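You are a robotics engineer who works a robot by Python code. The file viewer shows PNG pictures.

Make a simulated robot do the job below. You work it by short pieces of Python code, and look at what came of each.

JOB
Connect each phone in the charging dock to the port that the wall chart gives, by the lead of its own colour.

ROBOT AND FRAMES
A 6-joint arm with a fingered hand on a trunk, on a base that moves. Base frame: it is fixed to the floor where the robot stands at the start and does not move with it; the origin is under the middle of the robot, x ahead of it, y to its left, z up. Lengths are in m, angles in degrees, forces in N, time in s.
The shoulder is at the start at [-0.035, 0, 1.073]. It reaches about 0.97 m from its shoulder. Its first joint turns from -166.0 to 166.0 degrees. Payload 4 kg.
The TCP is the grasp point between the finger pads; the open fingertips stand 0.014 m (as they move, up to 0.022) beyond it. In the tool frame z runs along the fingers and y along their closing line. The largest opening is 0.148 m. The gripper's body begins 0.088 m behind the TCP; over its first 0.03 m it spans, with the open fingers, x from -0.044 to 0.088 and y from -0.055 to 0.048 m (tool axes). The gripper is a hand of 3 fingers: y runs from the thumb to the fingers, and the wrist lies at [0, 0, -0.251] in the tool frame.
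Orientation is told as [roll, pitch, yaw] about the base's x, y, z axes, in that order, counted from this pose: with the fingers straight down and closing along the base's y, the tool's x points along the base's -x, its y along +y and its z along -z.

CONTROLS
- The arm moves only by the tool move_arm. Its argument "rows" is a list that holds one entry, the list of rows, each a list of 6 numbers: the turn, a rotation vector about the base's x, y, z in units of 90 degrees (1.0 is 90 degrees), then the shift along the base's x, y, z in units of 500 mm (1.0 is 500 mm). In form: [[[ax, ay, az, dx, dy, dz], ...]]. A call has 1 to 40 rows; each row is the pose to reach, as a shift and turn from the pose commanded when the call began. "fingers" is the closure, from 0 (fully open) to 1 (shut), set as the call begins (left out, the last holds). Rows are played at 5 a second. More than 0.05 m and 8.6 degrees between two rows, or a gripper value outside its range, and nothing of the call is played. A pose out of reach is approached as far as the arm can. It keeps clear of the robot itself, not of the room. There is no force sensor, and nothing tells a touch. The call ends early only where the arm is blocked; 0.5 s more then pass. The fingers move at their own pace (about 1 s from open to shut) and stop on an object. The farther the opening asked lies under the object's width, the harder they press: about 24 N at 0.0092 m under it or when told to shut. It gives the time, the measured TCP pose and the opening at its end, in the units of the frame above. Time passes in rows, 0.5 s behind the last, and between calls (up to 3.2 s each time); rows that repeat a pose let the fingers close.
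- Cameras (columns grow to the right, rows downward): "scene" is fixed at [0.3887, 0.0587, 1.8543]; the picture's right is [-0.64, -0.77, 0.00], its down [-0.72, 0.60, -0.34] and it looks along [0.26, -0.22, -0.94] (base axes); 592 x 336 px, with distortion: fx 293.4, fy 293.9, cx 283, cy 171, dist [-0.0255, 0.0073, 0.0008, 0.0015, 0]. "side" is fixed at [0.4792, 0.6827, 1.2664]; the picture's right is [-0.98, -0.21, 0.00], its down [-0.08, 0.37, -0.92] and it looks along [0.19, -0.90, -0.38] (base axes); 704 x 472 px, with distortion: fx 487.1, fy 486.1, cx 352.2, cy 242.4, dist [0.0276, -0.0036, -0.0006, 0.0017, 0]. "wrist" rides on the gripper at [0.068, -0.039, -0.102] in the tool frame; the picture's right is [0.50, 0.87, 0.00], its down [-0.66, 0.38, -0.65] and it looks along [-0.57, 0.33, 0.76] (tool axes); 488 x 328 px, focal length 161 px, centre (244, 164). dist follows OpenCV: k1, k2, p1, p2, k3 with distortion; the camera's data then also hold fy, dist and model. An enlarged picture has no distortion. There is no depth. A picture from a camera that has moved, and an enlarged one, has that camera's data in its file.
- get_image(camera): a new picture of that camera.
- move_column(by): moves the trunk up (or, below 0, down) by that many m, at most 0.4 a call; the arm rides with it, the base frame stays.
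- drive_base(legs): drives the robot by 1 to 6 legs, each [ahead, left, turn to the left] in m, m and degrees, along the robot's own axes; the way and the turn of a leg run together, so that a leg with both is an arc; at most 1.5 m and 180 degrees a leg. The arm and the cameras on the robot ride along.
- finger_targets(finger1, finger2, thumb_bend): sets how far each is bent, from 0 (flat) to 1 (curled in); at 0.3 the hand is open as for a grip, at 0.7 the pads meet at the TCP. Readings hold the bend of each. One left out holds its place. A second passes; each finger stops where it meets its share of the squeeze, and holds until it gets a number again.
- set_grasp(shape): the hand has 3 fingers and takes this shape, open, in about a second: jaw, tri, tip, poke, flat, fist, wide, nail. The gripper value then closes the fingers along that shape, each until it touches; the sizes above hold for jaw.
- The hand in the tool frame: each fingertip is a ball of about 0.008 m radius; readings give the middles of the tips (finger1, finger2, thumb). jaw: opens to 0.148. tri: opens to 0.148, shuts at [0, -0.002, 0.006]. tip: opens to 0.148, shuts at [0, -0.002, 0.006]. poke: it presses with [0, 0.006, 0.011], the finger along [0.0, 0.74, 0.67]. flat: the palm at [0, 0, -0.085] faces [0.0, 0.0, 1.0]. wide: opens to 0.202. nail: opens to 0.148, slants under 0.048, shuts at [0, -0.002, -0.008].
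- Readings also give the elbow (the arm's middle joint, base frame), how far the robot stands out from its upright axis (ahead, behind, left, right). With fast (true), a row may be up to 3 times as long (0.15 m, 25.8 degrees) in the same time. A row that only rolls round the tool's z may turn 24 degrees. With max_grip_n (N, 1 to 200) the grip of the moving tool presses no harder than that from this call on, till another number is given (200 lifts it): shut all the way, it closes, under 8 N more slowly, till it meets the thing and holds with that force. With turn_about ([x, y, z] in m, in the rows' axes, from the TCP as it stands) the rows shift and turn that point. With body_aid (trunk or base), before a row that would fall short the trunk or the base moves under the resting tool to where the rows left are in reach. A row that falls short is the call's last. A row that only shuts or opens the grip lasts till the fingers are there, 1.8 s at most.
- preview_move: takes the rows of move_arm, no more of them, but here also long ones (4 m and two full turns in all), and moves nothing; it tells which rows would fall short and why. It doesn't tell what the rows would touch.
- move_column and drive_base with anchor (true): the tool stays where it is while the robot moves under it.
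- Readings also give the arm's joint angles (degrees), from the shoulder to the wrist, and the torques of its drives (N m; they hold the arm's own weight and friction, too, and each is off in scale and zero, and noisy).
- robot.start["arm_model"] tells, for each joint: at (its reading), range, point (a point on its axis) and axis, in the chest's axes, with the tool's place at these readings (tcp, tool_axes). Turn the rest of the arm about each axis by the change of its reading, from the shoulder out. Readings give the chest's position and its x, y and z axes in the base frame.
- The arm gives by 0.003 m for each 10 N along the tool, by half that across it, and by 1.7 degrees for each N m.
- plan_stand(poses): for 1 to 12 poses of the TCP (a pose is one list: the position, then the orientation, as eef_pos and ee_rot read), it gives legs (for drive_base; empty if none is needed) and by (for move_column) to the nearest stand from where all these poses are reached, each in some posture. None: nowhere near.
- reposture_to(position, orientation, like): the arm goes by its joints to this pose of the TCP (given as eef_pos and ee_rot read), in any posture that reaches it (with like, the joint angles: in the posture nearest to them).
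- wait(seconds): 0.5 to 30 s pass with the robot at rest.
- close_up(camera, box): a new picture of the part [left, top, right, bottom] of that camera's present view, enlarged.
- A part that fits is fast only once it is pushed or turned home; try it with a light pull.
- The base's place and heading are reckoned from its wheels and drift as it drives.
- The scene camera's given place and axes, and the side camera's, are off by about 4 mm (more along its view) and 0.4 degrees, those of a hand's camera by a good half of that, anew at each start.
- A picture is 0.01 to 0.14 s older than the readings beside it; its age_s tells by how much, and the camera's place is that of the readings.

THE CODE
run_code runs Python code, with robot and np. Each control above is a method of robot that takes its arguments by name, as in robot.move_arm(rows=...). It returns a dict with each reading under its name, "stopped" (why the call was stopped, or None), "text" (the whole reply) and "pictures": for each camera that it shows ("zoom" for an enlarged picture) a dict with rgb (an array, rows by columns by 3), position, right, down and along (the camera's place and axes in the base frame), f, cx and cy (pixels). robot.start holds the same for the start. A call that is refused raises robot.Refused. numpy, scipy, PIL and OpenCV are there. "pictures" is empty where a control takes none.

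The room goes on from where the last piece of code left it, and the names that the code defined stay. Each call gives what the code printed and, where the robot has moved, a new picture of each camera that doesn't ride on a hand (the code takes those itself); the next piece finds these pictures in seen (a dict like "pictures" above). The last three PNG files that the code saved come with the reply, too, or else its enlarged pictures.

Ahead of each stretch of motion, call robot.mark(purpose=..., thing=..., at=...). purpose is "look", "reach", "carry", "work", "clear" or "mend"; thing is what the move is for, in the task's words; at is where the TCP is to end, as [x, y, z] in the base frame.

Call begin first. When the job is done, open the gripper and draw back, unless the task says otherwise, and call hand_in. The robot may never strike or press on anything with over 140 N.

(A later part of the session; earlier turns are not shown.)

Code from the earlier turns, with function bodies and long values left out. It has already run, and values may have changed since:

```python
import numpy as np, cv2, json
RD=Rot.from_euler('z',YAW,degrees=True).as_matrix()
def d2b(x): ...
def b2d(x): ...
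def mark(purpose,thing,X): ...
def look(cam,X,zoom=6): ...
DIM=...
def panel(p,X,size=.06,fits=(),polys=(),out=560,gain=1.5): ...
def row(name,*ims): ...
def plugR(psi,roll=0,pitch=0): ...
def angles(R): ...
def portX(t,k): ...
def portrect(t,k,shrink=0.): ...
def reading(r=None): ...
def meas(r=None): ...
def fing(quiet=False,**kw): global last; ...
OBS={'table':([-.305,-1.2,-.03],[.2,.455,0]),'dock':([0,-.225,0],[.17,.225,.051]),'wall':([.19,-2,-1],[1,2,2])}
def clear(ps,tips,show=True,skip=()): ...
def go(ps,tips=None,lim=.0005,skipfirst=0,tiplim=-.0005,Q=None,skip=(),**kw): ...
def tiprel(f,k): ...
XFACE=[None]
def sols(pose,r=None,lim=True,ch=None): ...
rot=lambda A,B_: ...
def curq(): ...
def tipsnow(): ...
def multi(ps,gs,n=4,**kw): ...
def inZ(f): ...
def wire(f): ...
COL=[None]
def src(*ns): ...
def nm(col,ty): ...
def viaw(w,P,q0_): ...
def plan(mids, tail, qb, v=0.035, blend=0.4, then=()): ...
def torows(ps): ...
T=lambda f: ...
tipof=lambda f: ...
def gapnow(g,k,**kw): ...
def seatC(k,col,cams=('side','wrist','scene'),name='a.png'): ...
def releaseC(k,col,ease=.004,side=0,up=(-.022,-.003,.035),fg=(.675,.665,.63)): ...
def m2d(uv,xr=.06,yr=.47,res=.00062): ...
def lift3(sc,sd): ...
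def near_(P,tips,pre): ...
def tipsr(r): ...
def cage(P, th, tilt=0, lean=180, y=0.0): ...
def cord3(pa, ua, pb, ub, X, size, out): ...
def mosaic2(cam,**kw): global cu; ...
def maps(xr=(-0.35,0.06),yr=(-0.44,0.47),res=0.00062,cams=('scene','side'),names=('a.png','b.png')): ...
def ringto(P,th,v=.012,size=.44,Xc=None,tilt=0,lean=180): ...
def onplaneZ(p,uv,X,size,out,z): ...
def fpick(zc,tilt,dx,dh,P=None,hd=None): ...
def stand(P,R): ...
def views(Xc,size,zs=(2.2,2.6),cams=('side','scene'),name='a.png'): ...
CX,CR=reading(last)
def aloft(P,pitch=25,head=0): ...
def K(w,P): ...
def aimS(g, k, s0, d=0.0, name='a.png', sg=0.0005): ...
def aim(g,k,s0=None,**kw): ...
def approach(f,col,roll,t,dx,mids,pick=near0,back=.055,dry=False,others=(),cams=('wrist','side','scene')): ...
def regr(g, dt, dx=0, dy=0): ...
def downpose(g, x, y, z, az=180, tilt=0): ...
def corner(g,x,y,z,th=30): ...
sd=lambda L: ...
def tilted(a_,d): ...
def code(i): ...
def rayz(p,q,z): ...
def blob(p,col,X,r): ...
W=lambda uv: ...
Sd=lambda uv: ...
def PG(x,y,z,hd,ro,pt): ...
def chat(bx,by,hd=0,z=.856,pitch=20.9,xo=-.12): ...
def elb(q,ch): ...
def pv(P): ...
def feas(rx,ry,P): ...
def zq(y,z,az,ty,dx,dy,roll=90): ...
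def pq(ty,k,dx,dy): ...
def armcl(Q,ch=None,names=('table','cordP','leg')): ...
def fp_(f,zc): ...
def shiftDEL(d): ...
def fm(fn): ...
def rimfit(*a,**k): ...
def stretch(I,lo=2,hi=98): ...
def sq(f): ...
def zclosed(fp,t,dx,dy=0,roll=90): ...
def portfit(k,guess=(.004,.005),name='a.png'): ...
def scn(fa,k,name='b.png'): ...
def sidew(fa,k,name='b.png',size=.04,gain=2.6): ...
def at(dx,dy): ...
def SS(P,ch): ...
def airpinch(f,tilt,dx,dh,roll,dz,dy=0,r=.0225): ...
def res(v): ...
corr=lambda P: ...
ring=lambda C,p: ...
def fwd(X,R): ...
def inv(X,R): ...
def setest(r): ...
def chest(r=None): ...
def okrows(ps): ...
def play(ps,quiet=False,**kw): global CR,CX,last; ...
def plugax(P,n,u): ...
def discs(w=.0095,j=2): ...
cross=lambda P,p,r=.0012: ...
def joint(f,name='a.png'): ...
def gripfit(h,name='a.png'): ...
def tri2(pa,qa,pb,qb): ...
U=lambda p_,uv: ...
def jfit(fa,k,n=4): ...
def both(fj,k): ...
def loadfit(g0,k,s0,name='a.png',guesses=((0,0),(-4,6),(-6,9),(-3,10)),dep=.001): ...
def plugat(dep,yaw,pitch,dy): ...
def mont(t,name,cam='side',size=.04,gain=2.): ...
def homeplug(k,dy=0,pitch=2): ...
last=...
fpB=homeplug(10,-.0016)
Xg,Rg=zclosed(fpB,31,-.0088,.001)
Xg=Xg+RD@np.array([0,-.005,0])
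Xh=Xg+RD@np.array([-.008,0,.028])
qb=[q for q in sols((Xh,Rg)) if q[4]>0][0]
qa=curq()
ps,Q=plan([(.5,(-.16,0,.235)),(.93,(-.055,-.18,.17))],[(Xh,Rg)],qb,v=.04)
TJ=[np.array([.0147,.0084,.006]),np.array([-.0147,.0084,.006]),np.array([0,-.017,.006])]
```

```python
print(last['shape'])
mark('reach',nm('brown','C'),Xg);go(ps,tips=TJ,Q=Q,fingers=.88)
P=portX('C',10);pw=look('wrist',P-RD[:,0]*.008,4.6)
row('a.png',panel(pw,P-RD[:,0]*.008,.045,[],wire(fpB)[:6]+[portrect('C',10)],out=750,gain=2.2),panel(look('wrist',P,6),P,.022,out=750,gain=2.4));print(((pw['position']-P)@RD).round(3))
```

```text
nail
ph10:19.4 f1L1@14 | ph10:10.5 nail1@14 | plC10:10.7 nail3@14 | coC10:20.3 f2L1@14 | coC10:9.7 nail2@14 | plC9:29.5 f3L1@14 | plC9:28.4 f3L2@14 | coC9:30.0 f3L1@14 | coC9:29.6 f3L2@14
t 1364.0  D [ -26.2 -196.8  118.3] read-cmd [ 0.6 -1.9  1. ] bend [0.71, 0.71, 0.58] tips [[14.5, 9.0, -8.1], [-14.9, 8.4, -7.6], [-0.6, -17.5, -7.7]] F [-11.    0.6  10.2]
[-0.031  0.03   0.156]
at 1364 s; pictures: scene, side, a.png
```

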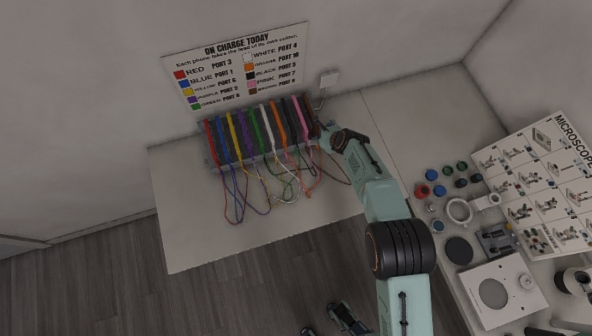

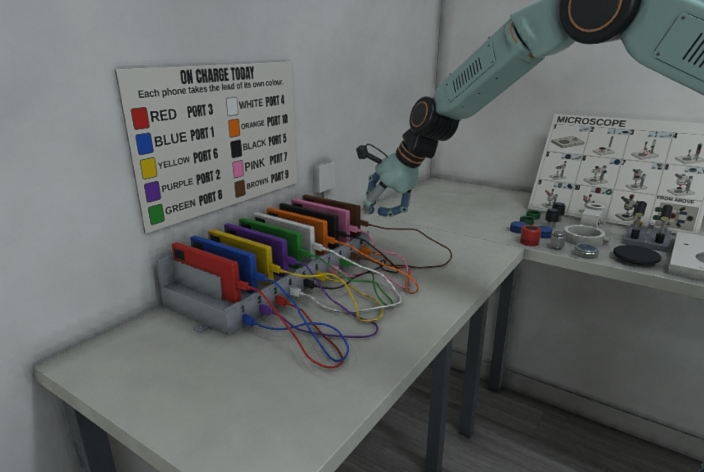

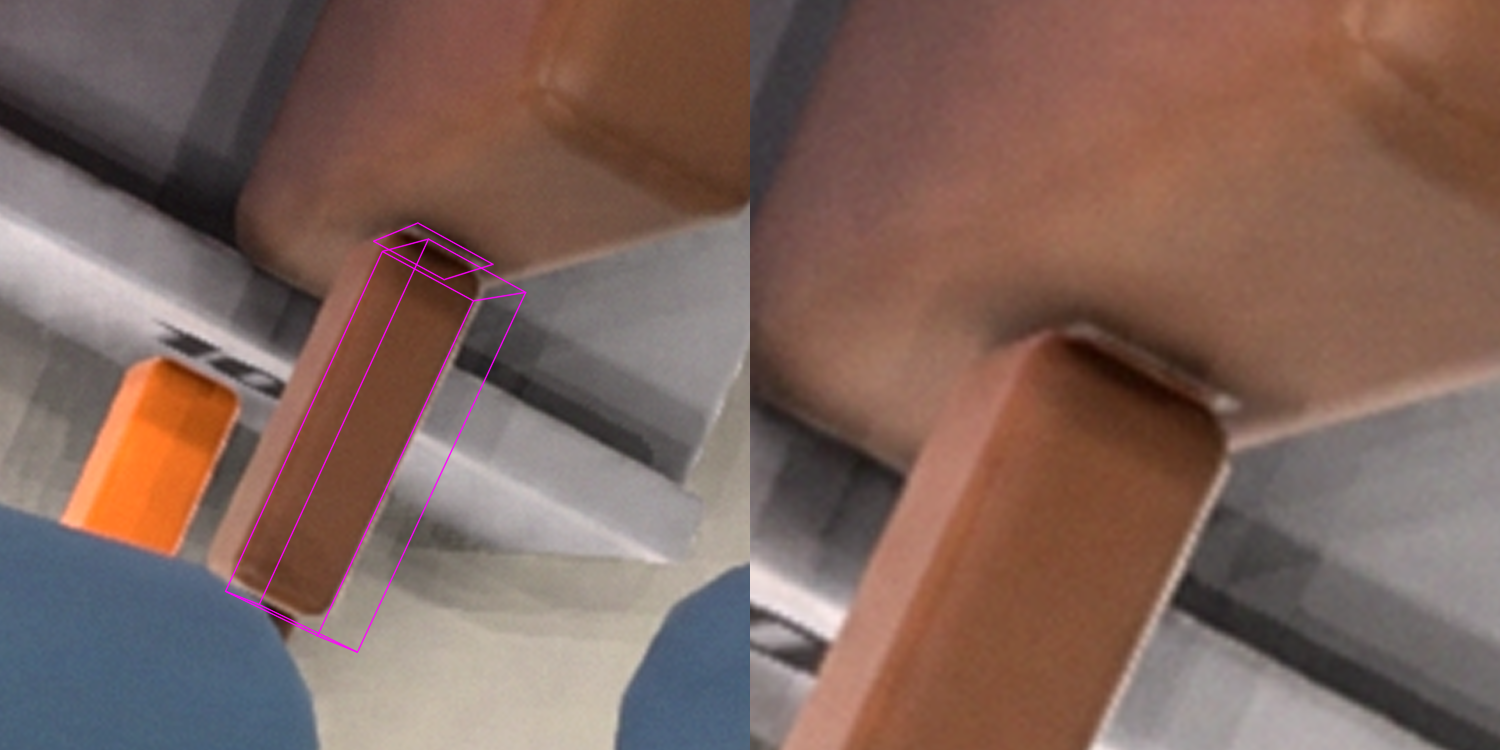

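```python
print(last['t'], (b2d(meas()[0])*1e3).round(1))
P=portX('C',10);pw=look('wrist',P-RD[:,0]*.008,4.6)
COL[0]=None;XFACE[0]=b2d(P)[0]+.0017
gs=[dict(homeplug(10,dy),X=homeplug(10,dy)['X']+RD[:,0]*dx) for dy in (0,.0005,.001) for dx in (0,.0007)]
try: fB=multi([pw],gs,n=2,spread=(.0004,1.5),sig=(.0015,.0015,.0004,.04,.03,.03))
finally: XFACE[0]=None
print((tiprel(fB,10)*1e3).round(2),angles(fB['R']).round(1),'inl %.2f/%d'%(fB['inl'],fB['n']))
row('a.png',panel(pw,P-RD[:,0]*.008,.045,[fB],wire(fB)[:6],out=750,gain=2.2))
mark('reach',nm('brown','C'),Xg);fing(finger1=.675,finger2=.665,thumb_bend=.64)
```

```text
1364.0 [ -26.2 -196.8  118.3]
[6.71 0.64 0.64] [-0.3  2.  88.6] inl 0.90/48
t 1365.3  D [ -26.2 -196.8  118.3] read-cmd [ 0.6 -1.7  1.2] bend [0.71, 0.69, 0.65] tips [[7.7, 5.3, 2.5], [-10.8, 5.7, 3.1], [-0.2, -10.3, -0.8]] F [-10.3   0.6   9.5]
at 1365 s; pictures: scene, side, a.png
```

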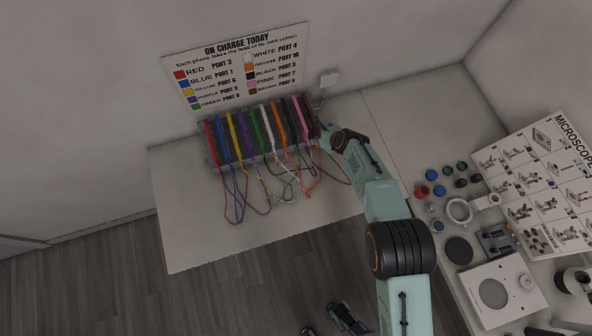

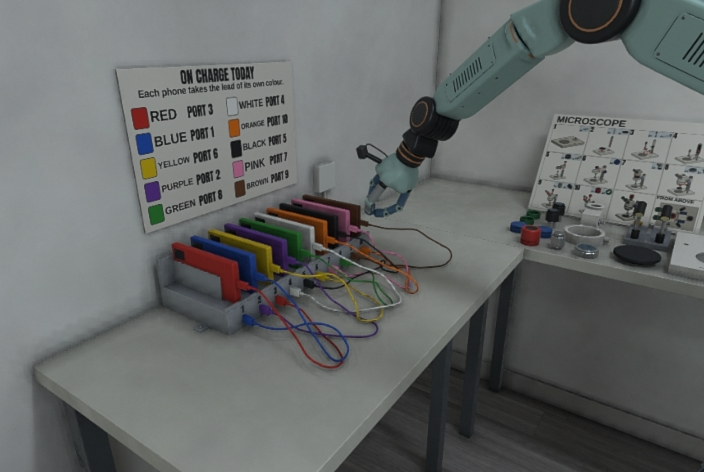

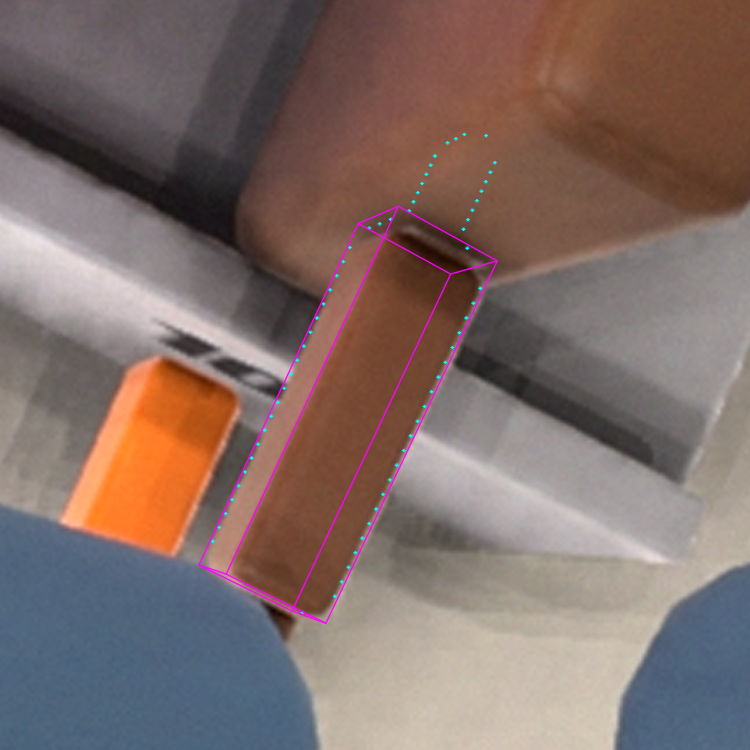

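```python
fing(finger1=.672,finger2=.665,thumb_bend=.635)
fpB=homeplug(10,.0005)
Xg,Rg2=zclosed(fpB,31,-.0088,.001);Xg=Xg+RD@np.array([0,-.005,0]);X0,R0c=meas();print(rot(Rg2,R0c),((Xg-X0)@RD*1e3).round(1))
dk=[(X0+(Xg-X0)*np.array(1)*u+RD[:,1]*((Xg-X0)@RD[:,1])*(min(1,2*u)-u),R0c) for u in (.3,.65,.9,1)]
clear(dk,tipsnow());print([(fpB['R'].T@(Xg+R0c@t_-fpB['X'])*1e3).round(1).tolist() for t_ in tipsnow()])
```

```text
t 1366.2  D [ -26.2 -196.8  118.3] read-cmd [ 0.6 -1.7  1.2] bend [0.67, 0.66, 0.63] tips [[11.5, 7.5, 6.0], [-13.7, 7.9, 5.9], [0.4, -20.4, 5.9]] F [-10.2   1.    9.6]
7.611094078864514e-15 [  8.    2.1 -28. ]
dock:24.6 nail2@3 | ph10:6.1 f1L1@3 | ph10:5.1 nail1@3 | plC10:16.5 f1L1@3 | plC10:1.7 f1L2@3 | coC10:8.6 f2L1@2 | coC10:2.4 f2L2@2 | plC9:2.3 f3L1@3 | plC9:2.8 f3L2@3 | coC9:3.1 f3L1@3 | coC9:3.6 f3L2@3
[[0.9, 7.3, 13.5], [-20.8, -5.6, 13.9], [-8.9, 1.9, -14.4]]
at 1366 s; pictures: scene, side
```

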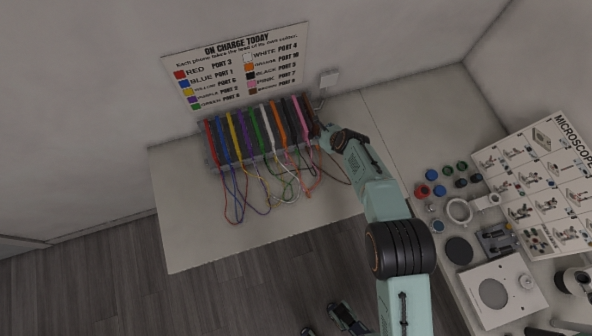

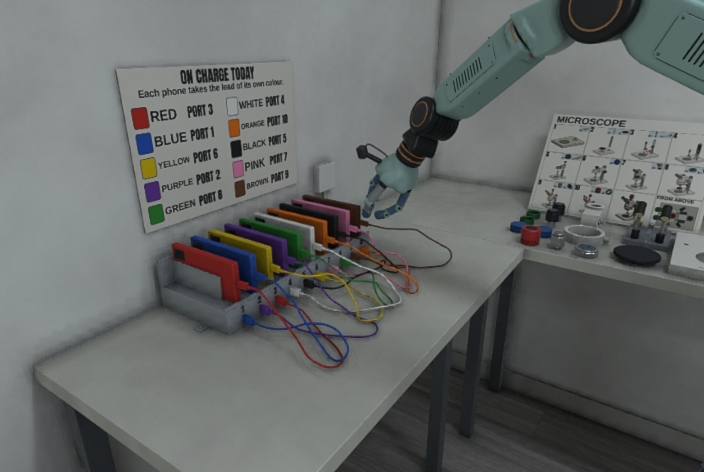

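```python
tq0=last['joint torques'];mark('reach',nm('brown','C'),Xg);play(dk)
def chk(k,fp,name='a.png'):
    P=portX('C',k);pw=look('wrist',P-RD[:,0]*.012,4.6);COL[0]=None;XFACE[0]=b2d(P)[0]-.001
    try: f=multi([pw],[dict(fp,X=fp['X']+RD@np.array([a,b,0])) for a in (-.001,0,.001) for b in (-.0015,0,.0015)],n=1,sig=(.0015,.0015,.0005,.04,.04,.04))
    finally: XFACE[0]=None
    print((tiprel(f,k)*1e3).round(2),angles(f['R']).round(1),'inl %.2f/%d'%(f['inl'],f['n']));inZ(f)
    row(name,panel(pw,f['X']+RD[:,0]*.002,.05,[f],wire(f)[:6],out=700,gain=2.1),panel(look('side',P,6),P-RD[:,0]*.01,.07,out=700,gain=2.2));return f
fB=chk(10,fpB)
```

```text
t 1367.3  D [ -18.2 -194.7   90.3] read-cmd [0.  1.1 0.4] bend [0.67, 0.66, 0.63] tips [[11.5, 7.5, 6.0], [-13.7, 7.9, 5.9], [0.4, -20.4, 5.9]] F [ 0.1 -0.4 -0.8]
[ 5.93 -0.62  1.72] [ 0.1  2.5 88.4] inl 0.96/45
balls f1,f2,th in plug [[0.9, 5.6, 12.5], [-20.9, -7.1, 12.5], [-8.8, 1.1, -15.6]] wrist dir [-0.51  0.86  0.04]
at 1367 s; pictures: scene, side, a.png
```

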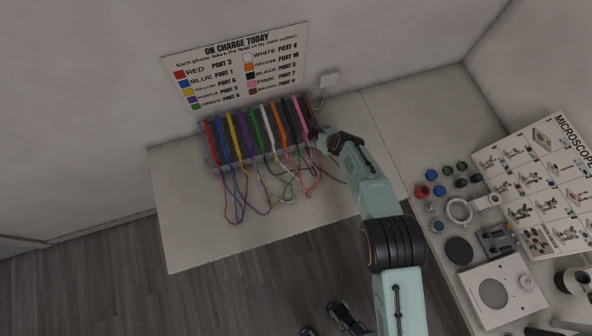

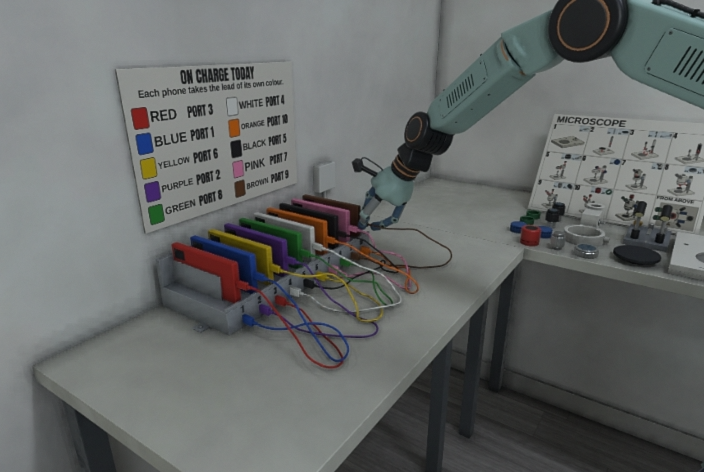

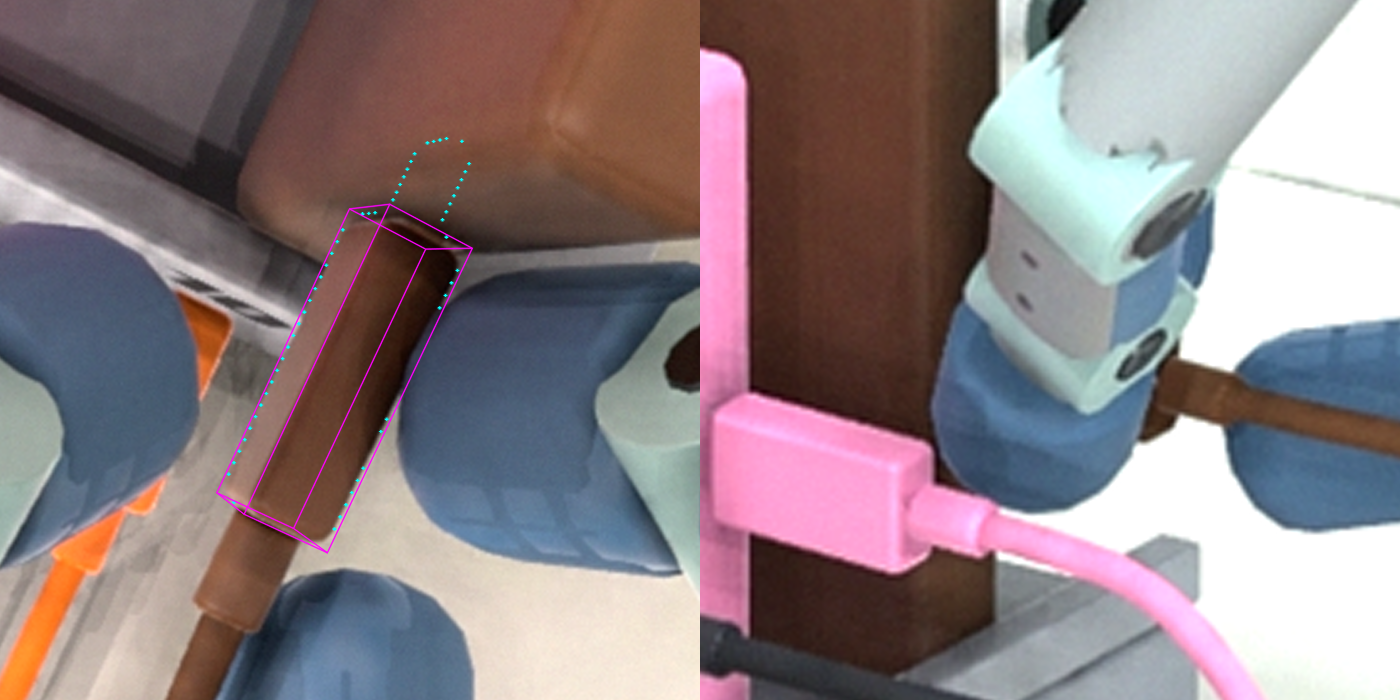

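```python
X0,R0c=meas();mark('work',nm('brown','C'),X0+RD@np.array([.001,0,0]))
fing(finger1=.70,finger2=.70,thumb_bend=.70,quiet=True)
play([(X0+RD@np.array(d_)*1e-3,R0c) for d_ in [(2,-.5,.6),(5,-1,1.1),(7.5,-1.3,1.3)]])
P=portX('C',10);p=look('wrist',P-RD[:,0]*.006,4.6);s=reading()[0]-CX;p=dict(p,position=p['position']+s)
row('a.png',panel(p,P-RD[:,0]*.011,.05,out=700,gain=2.1),panel(p,P-RD[:,0]*.001,.022,out=700,gain=2.6))
```

```text
t 1369.5  D [ -10.7 -196.    91.6] read-cmd [-4.1  0.5  0.8] bend [0.7, 0.69, 0.69] tips [[6.1, 4.2, 6.6], [-8.9, 4.5, 5.7], [0.2, -12.6, 6.4]] F [-10.5   2.3  -0.5]
at 1369 s; pictures: scene, side, a.png
```

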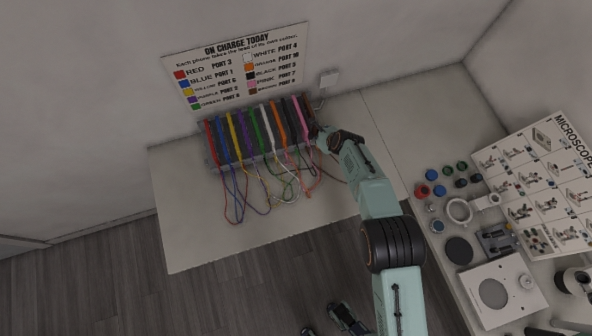

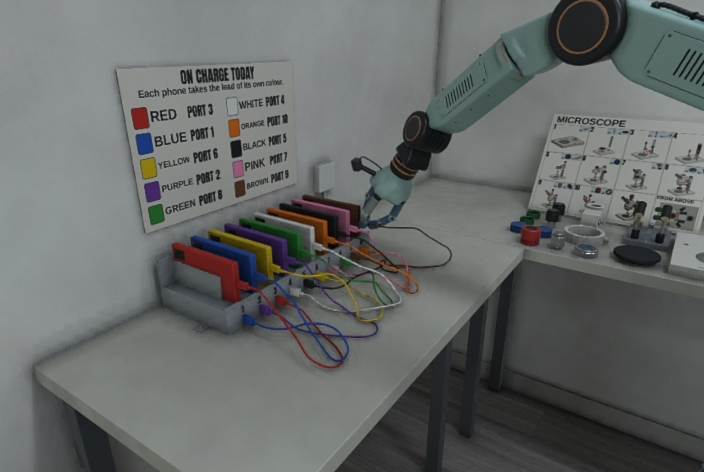

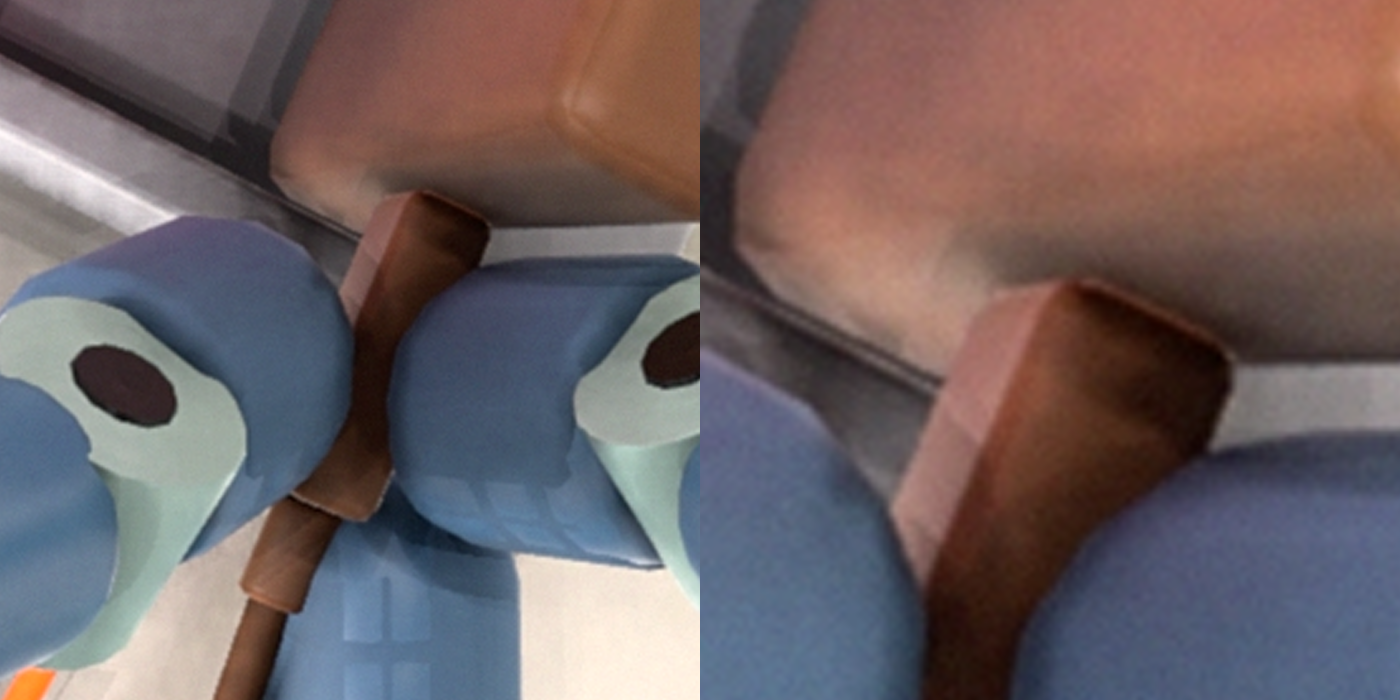

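```python
X1,R0c=meas();up=RD@np.array([-.014,.0005,.027]);mark('clear',nm('brown','C'),X1+up)
play([(X1+RD@np.array([-.006,.0005,-.0003]),R0c)],quiet=True);fing(finger1=.672,finger2=.665,thumb_bend=.635)
X2,_=meas();ps=[(X2+RD@np.array(d_)*1e-3,R0c) for d_ in [(-1.5,-.3,3),(-4,-.3,12),(-7,0,23),(-8,0,27)]]
T_=tipsnow()
if T_[2][1]<-.0185 and min(T_[0][1],T_[1][1])>.005:
    play(ps)
    f=seatC(10,'brown',cams=('side','scene'),name=None)
    row('a.png',panel(look('wrist',P,6),P,.022,out=700,gain=2.4),panel(look('side',P,6),P,.022,out=700,gain=2.2))
```

```text
t 1371.2  D [ -16.7 -195.5   91.3] read-cmd [ 0.  -0.  -0.5] bend [0.67, 0.66, 0.63] tips [[11.1, 7.1, 6.7], [-12.2, 8.0, 6.3], [0.4, -20.6, 5.9]] F [ 0.3 -0.2 -0.2]
t 1372.4  D [ -24.7 -195.5  118.3] read-cmd [ 0.7 -0.1  1.1] bend [0.67, 0.66, 0.64] tips [[12.4, 7.8, 6.1], [-12.9, 8.1, 5.4], [0.4, -20.6, 5.9]] F [-0.2 -0.5  0.2]
seat C 10 depth 6.4 of 6.4 [-0.2  0.1] [ 5.4 -0.4 90.9] inl 0.97/64
at 1372 s; pictures: scene, side, a.png
```

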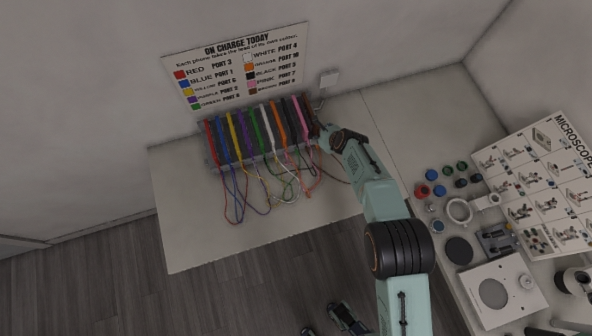

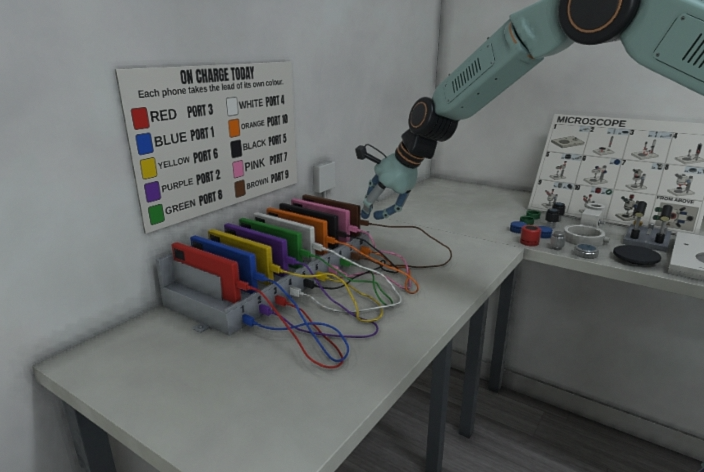

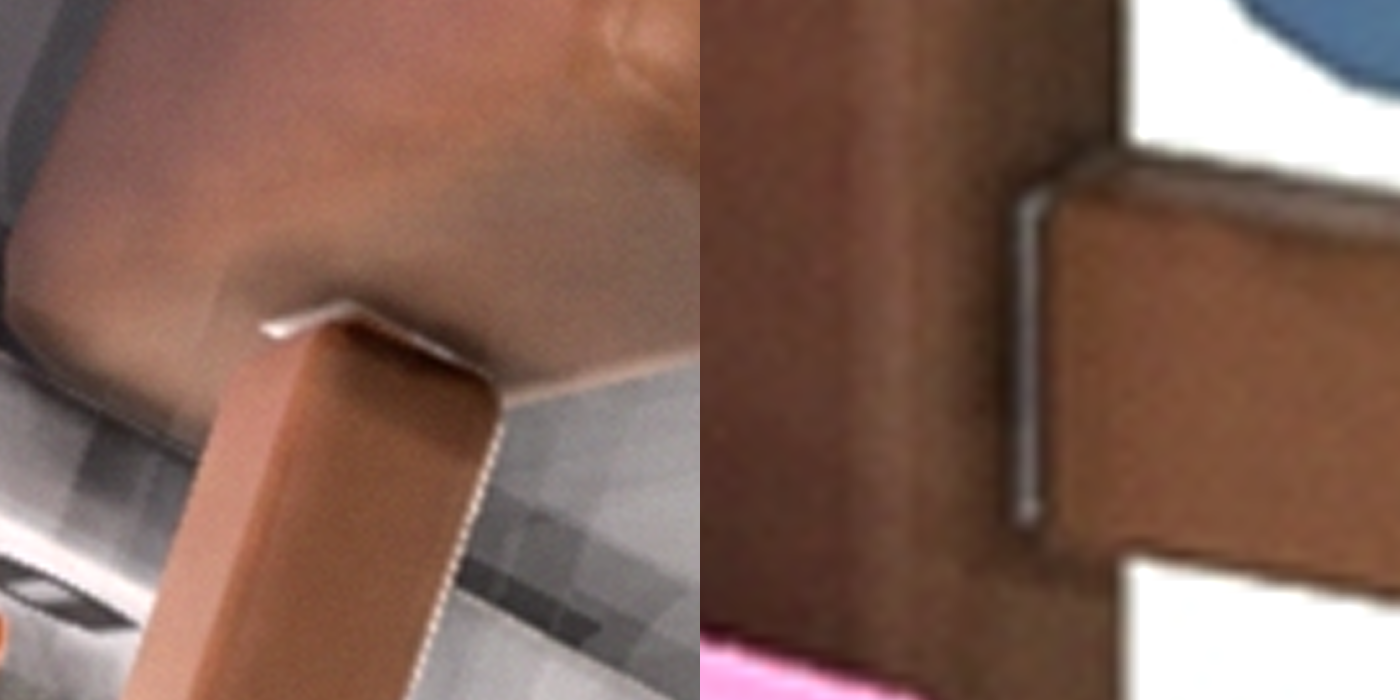

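```python
pw=look('wrist',P-RD[:,0]*.008,4.6);COL[0]=None;XFACE[0]=b2d(P)[0]-.001
gs=[]
for dy in (-.001,0,.001):
    R_=plugR(5,90,0);gs.append(dict(X=P+RD@np.array([0,dy,0])+R_[:,0]*(.006-.0179),R=R_,ty='C',d=DIM['C']))
try: fB=multi([pw],gs,n=2,spread=(.0004,1.5),sig=(.0015,.0015,.0004,.04,.04,.04))
finally: XFACE[0]=None
print((tiprel(fB,10)*1e3).round(2),angles(fB['R']).round(1),'inl %.2f/%d'%(fB['inl'],fB['n']))
row('a.png',panel(pw,P-RD[:,0]*.011,.05,[fB],wire(fB)[:6],out=750,gain=2.2))
X0,R0c=meas()
for y_ in (-.1955,-.1965):
    Xg=d2b([-.0182,y_,.0912]);print(y_,[(fB['R'].T@(Xg+R0c@t_-fB['X'])*1e3).round(1).tolist() for t_ in tipsnow()])
```

```text
[ 7.09 -0.03 -0.27] [ 6.1 -0.4 89.3] inl 0.82/40
-0.1955 [[-1.1, 8.2, 12.2], [-22.5, -5.2, 10.1], [-8.3, 2.4, -17.2]]
-0.1965 [[-1.2, 8.1, 13.2], [-22.6, -5.2, 11.1], [-8.4, 2.4, -16.2]]
at 1372 s; pictures: a.png
```

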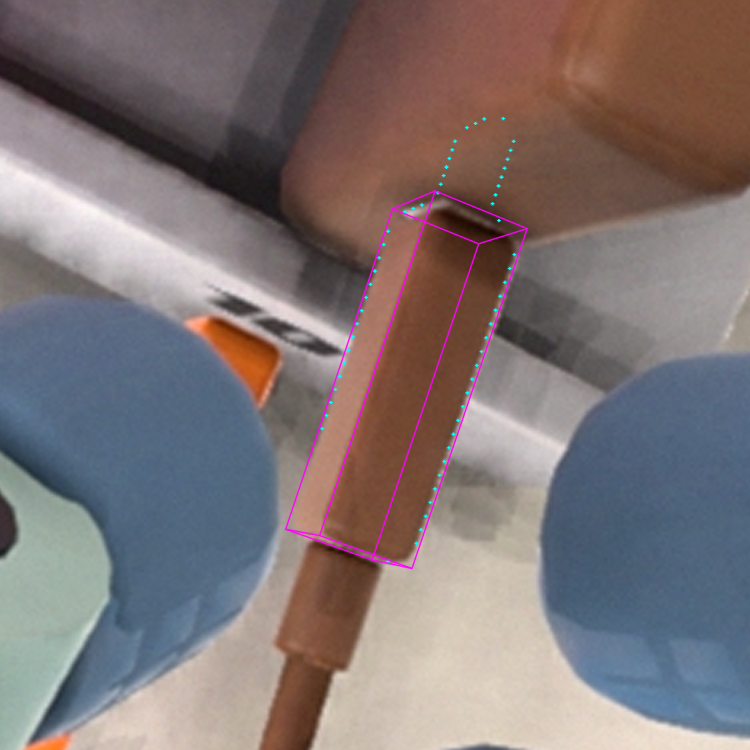

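```python
X0,R0c=meas();Xg=d2b([-.0178,-.1938,.0912]);mark('mend',nm('brown','C'),Xg);tq0=last['joint torques']
ps=[(d2b(p_),R0c) for p_ in [(-.023,-.197,.111),(-.020,-.1975,.100),(-.018,-.1972,.0925),(-.0178,-.1938,.0912)]]
clear(ps,tipsnow());play(ps,quiet=True);fing(finger1=.70,finger2=.70,thumb_bend=.70,quiet=True)
mark('work',nm('brown','C'),Xg+RD@np.array([.001,0,0]))
play([(Xg+RD@np.array(d_)*1e-3,R0c) for d_ in [(2,.4,.1),(5,.6,.3),(7,.6,.3)]])
fB=chk(10,dict(homeplug(10,-.0005,0),X=homeplug(10,-.0005,0)['X']+RD[:,0]*.004))
p=look('wrist',P-RD[:,0]*.006,4.6);s=reading()[0]-CX;p=dict(p,position=p['position']+s)
row('b.png',panel(p,P-RD[:,0]*.011,.05,[],wire(homeplug(10,0,0))[:6],out=700,gain=2.1),panel(p,P-RD[:,0]*.001,.022,out=700,gain=2.6))
```

```text
dock:25.4 nail3@3 | ph10:5.3 f1L1@3 | ph10:3.7 nail1@3 | plC10:17.2 f1L1@3 | plC10:1.4 f1L2@3 | coC10:7.6 f2L1@3 | coC10:1.7 f2L2@3 | plC9:2.0 f3L1@3 | plC9:2.5 f3L2@3 | coC9:3.1 f3L1@3 | coC9:3.6 f3L2@3
t 1375.9  D [ -10.8 -193.2   91.5] read-cmd [-2.5  0.2  2.4] bend [0.71, 0.69, 0.69] tips [[3.6, 3.3, 5.5], [-11.7, 2.0, 6.1], [-0.2, -14.4, 8.2]] F [-8.3 -0.   0.6]
[ 8.8  -2.32 -0.15] [-1.3  0.4 90. ] inl 0.39/18
balls f1,f2,th in plug [[-1.5, 4.5, 5.4], [-14.1, -4.2, 4.4], [-3.8, 0.4, -12.3]] wrist dir [-0.54  0.84  0.02]
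at 1376 s; pictures: scene, side, a.png, b.png
```

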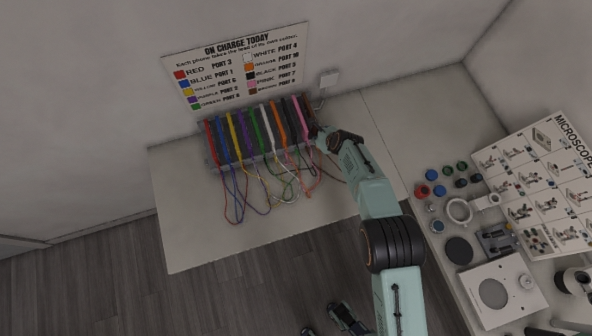

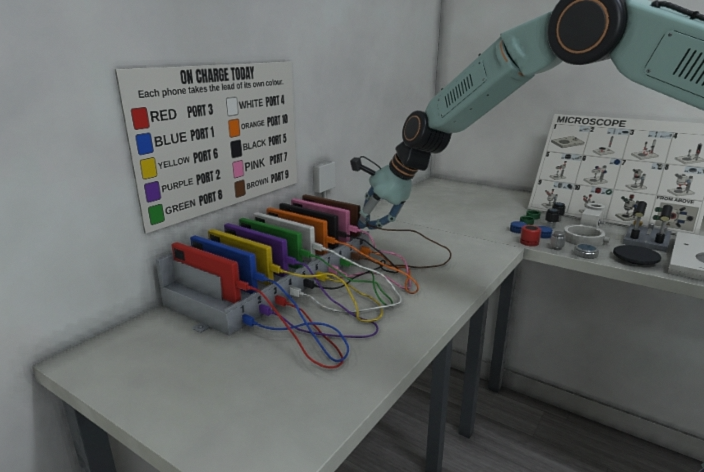

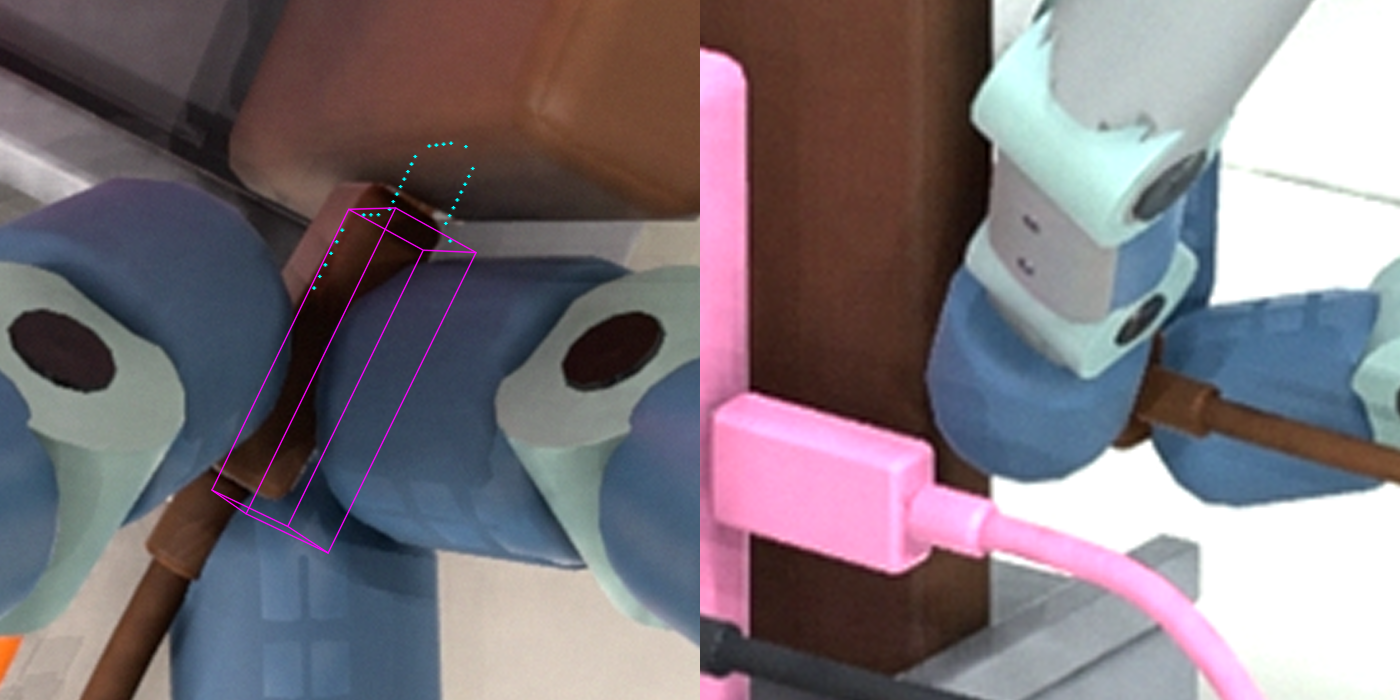

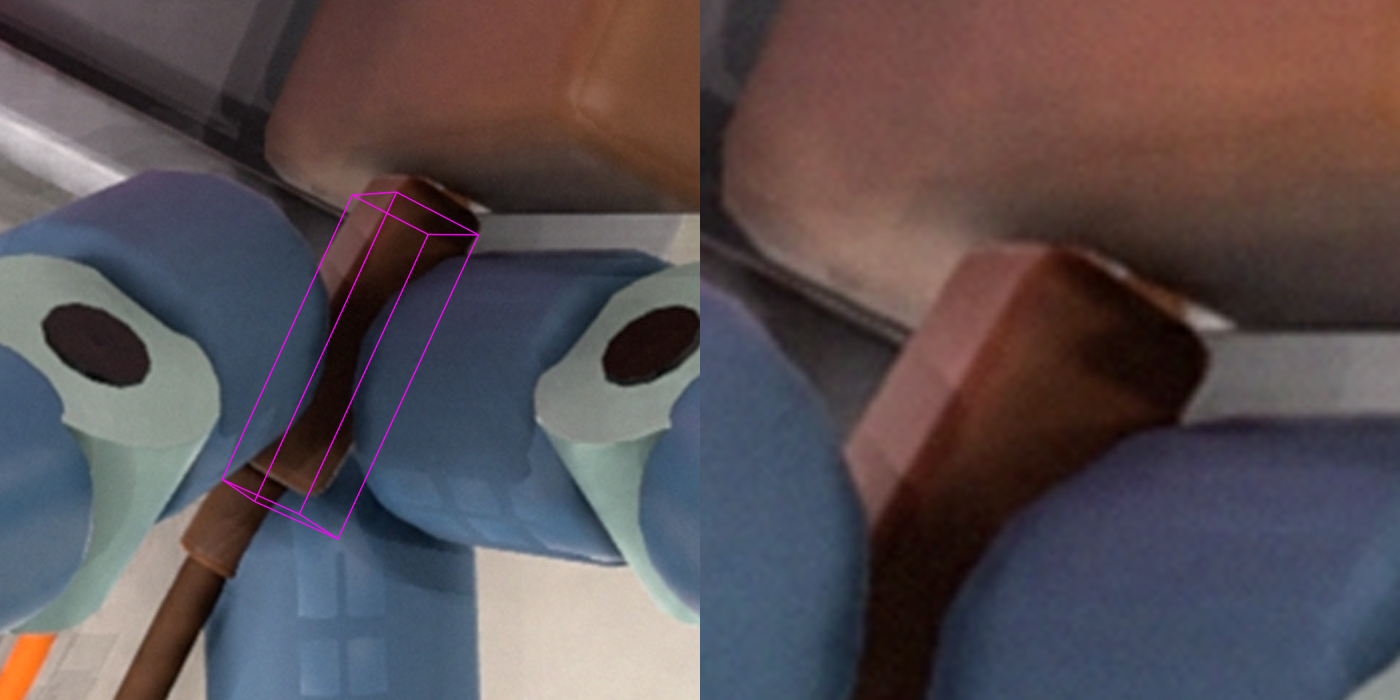

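```python
X1,R0c=meas();mark('work',nm('brown','C'),X1+RD@np.array([-.0055,-.0004,0]))
play([(X1+RD@np.array(d_)*1e-3,R0c) for d_ in [(.3,-2.6,0),(-1,-2.3,0),(-3.3,-1.3,0),(-5.5,-.4,-.2)]])
def yawlook(k,name='a.png',yaws=(-6,-3,0,3,6),dys=(-.0015,0,.0015),dxs=(0,.001)):
    P=portX('C',k);pw=look('wrist',P-RD[:,0]*.012,4.6);COL[0]=None;XFACE[0]=b2d(P)[0]-.001;gs=[]
    for a in yaws:
        for dy in dys:
            for dx in dxs: R_=plugR(a,90,0);gs.append(dict(X=P+RD@np.array([dx,dy,0])+R_[:,0]*(.0062-.0179),R=R_,ty='C',d=DIM['C']))
    try: f=multi([pw],gs,n=1,sig=(.001,.001,.0005,.04,.04,.04))
    finally: XFACE[0]=None
    print((tiprel(f,k)*1e3).round(2),angles(f['R']).round(1),'inl %.2f/%d'%(f['inl'],f['n']))
    g=dict(f,R=plugR(0,90),X=tipof(f)-RD[:,0]*.0179);ax=np.array([tipof(f)-RD[:,0]*.004,tipof(f)-RD[:,0]*.045])
    row(name,panel(pw,f['X']-RD[:,0]*.002,.055,[f],[ax],out=700,gain=2.1),panel(look('wrist',P,6),tipof(f)-RD[:,0]*.007,.022,out=700,gain=2.6));return f
fB=yawlook(10)
```

```text
t 1377.2  D [ -16.3 -193.6   91.3] read-cmd [-0.  -0.   1.5] bend [0.69, 0.69, 0.69] tips [[7.0, 4.3, 7.0], [-8.2, 4.8, 5.7], [-0.2, -12.4, 7.4]] F [ 0.7 -0.1  0.7]
[ 7.17 -0.6   0.07] [-5.6 -0.1 90.4] inl 0.90/10
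at 1377 s; pictures: scene, side, a.png
```

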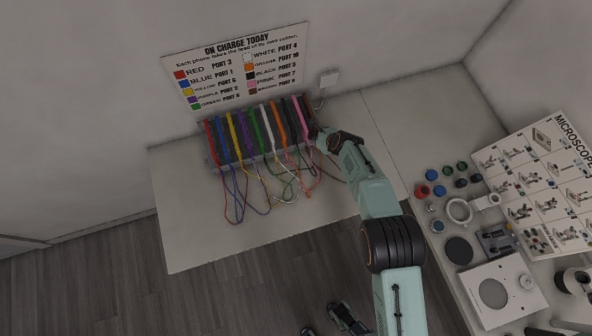

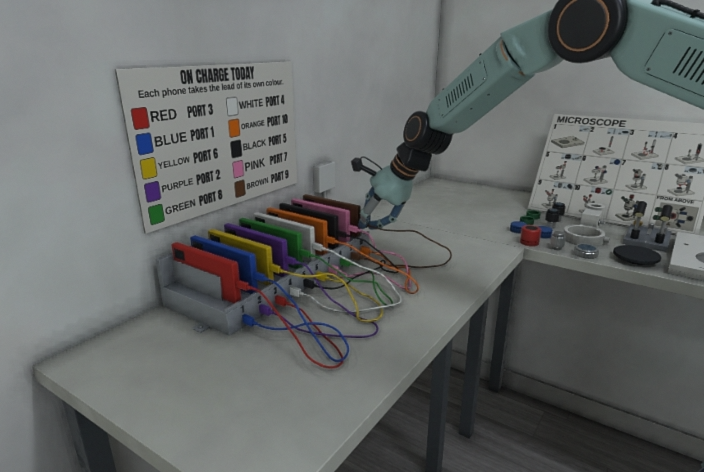

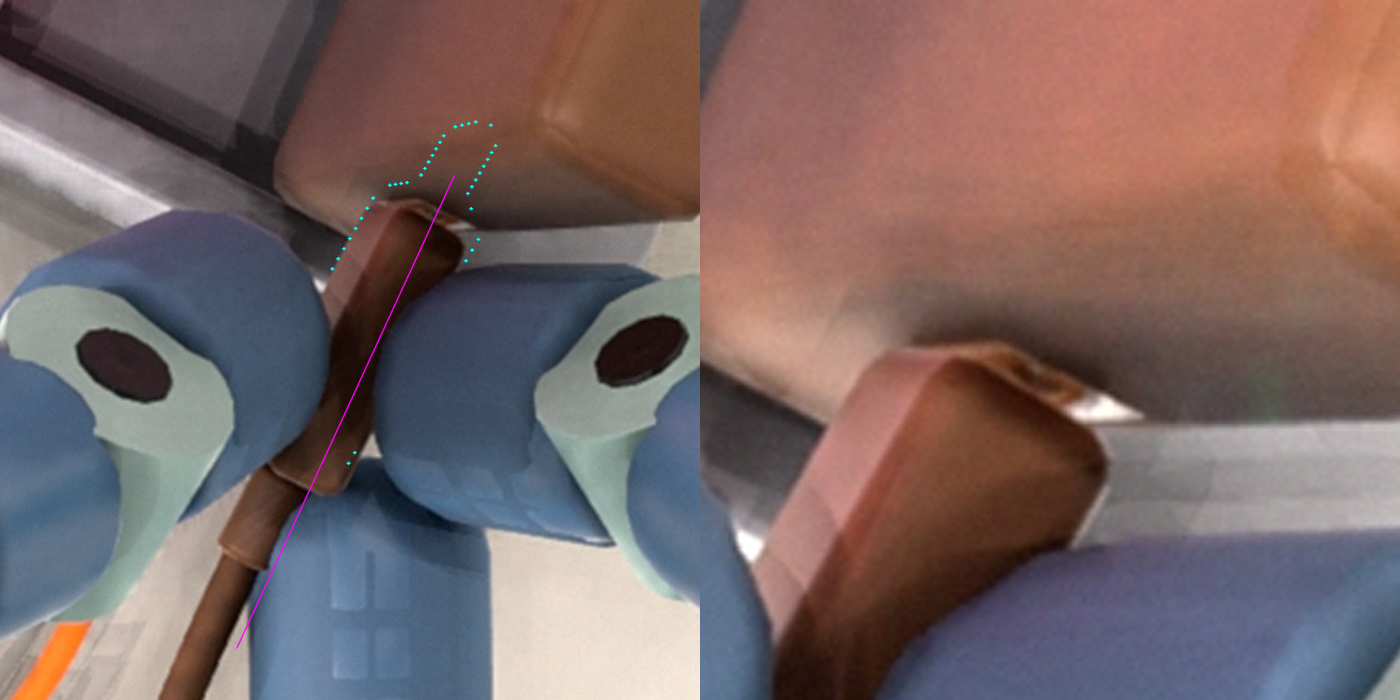

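```python
X1,R0c=meas();Xp=d2b([-.0108,-.1963,.0913]);mark('mend',nm('brown','C'),Xp-RD[:,0]*.004)
play([(d2b([-.0155,-.1955,.0912]),R0c),(d2b([-.013,-.1962,.0913]),R0c),(Xp,R0c)])
def rawlook(name='a.png'):
    p=look('wrist',P-RD[:,0]*.012,4.6);s=reading()[0]-CX;p=dict(p,position=p['position']+s);ax=np.array([P,P-RD[:,0]*.045])
    row(name,panel(p,P-RD[:,0]*.014,.055,[],[ax],out=700,gain=2.1),panel(p,P-RD[:,0]*.001,.022,out=700,gain=2.6))
rawlook()
```

```text
t 1378.6  D [ -10.8 -196.3   91.3] read-cmd [-3.8  0.4  0.5] bend [0.66, 0.69, 0.7] tips [[10.8, 6.8, 7.7], [-4.0, 10.8, 6.9], [-0.8, -7.7, 5.9]] F [-7.5  2.3 -0.3]
at 1379 s; pictures: scene, side, a.png
```

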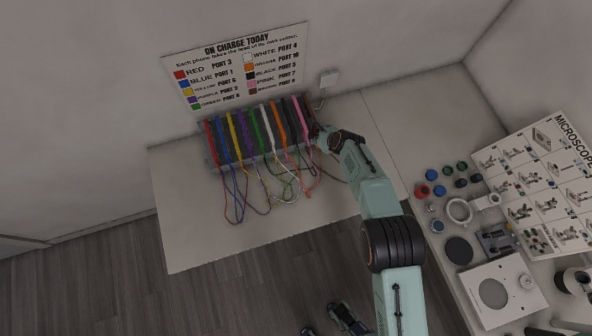

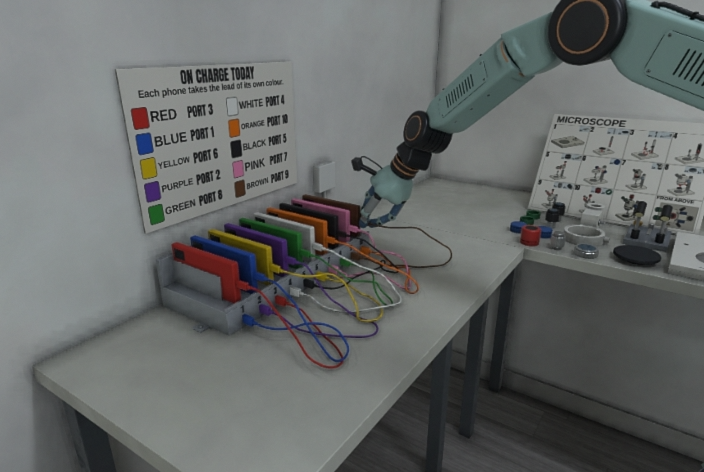

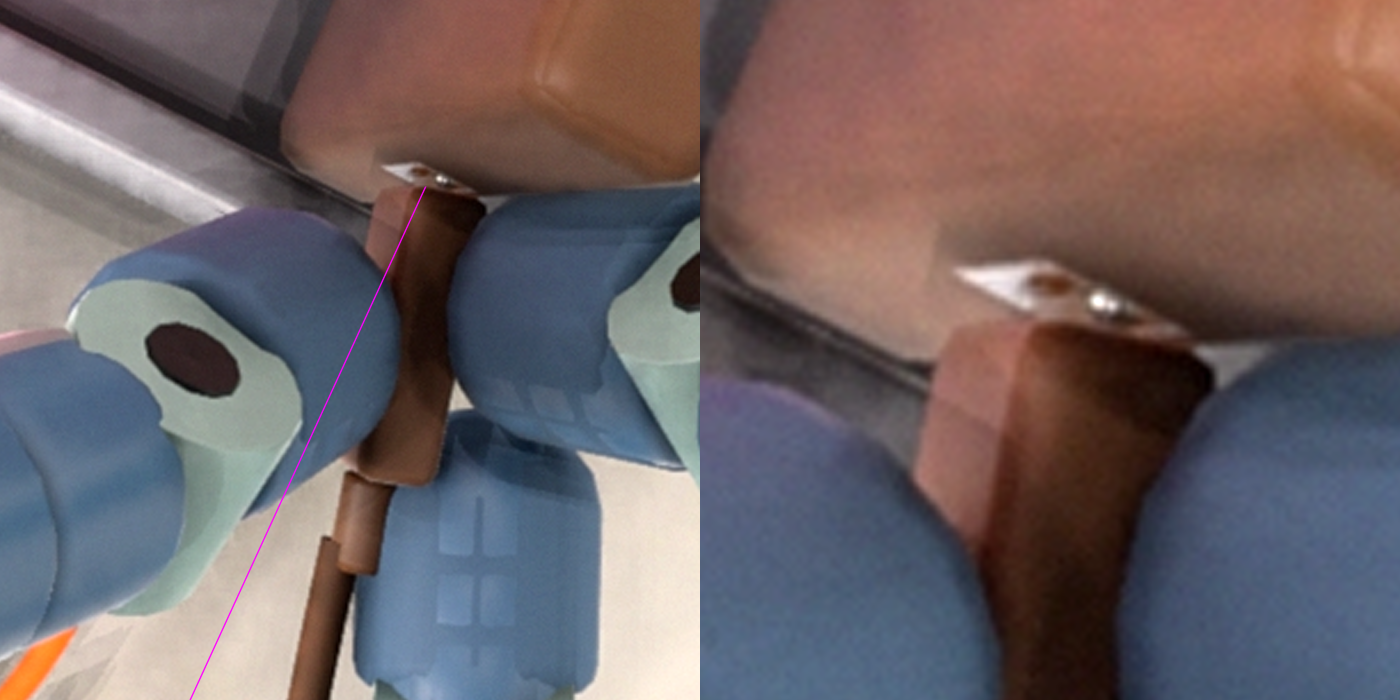

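```python
mark('mend',nm('brown','C'),d2b([-.0145,-.1948,.0913]))
play([(d2b(p_),R0c) for p_ in [(-.0112,-.1945,.0913),(-.0112,-.1928,.0913),(-.0110,-.1935,.0913),(-.0108,-.1948,.0913)]])
rawlook()
```

```text
t 1380.2  D [ -10.8 -194.8   91.3] read-cmd [0.4 0.2 1.4] bend [0.68, 0.69, 0.69] tips [[8.9, 5.1, 6.6], [-6.6, 6.4, 5.4], [0.6, -12.8, 8.1]] F [-1.2 -0.4  0.4]
at 1380 s; pictures: scene, side, a.png
```

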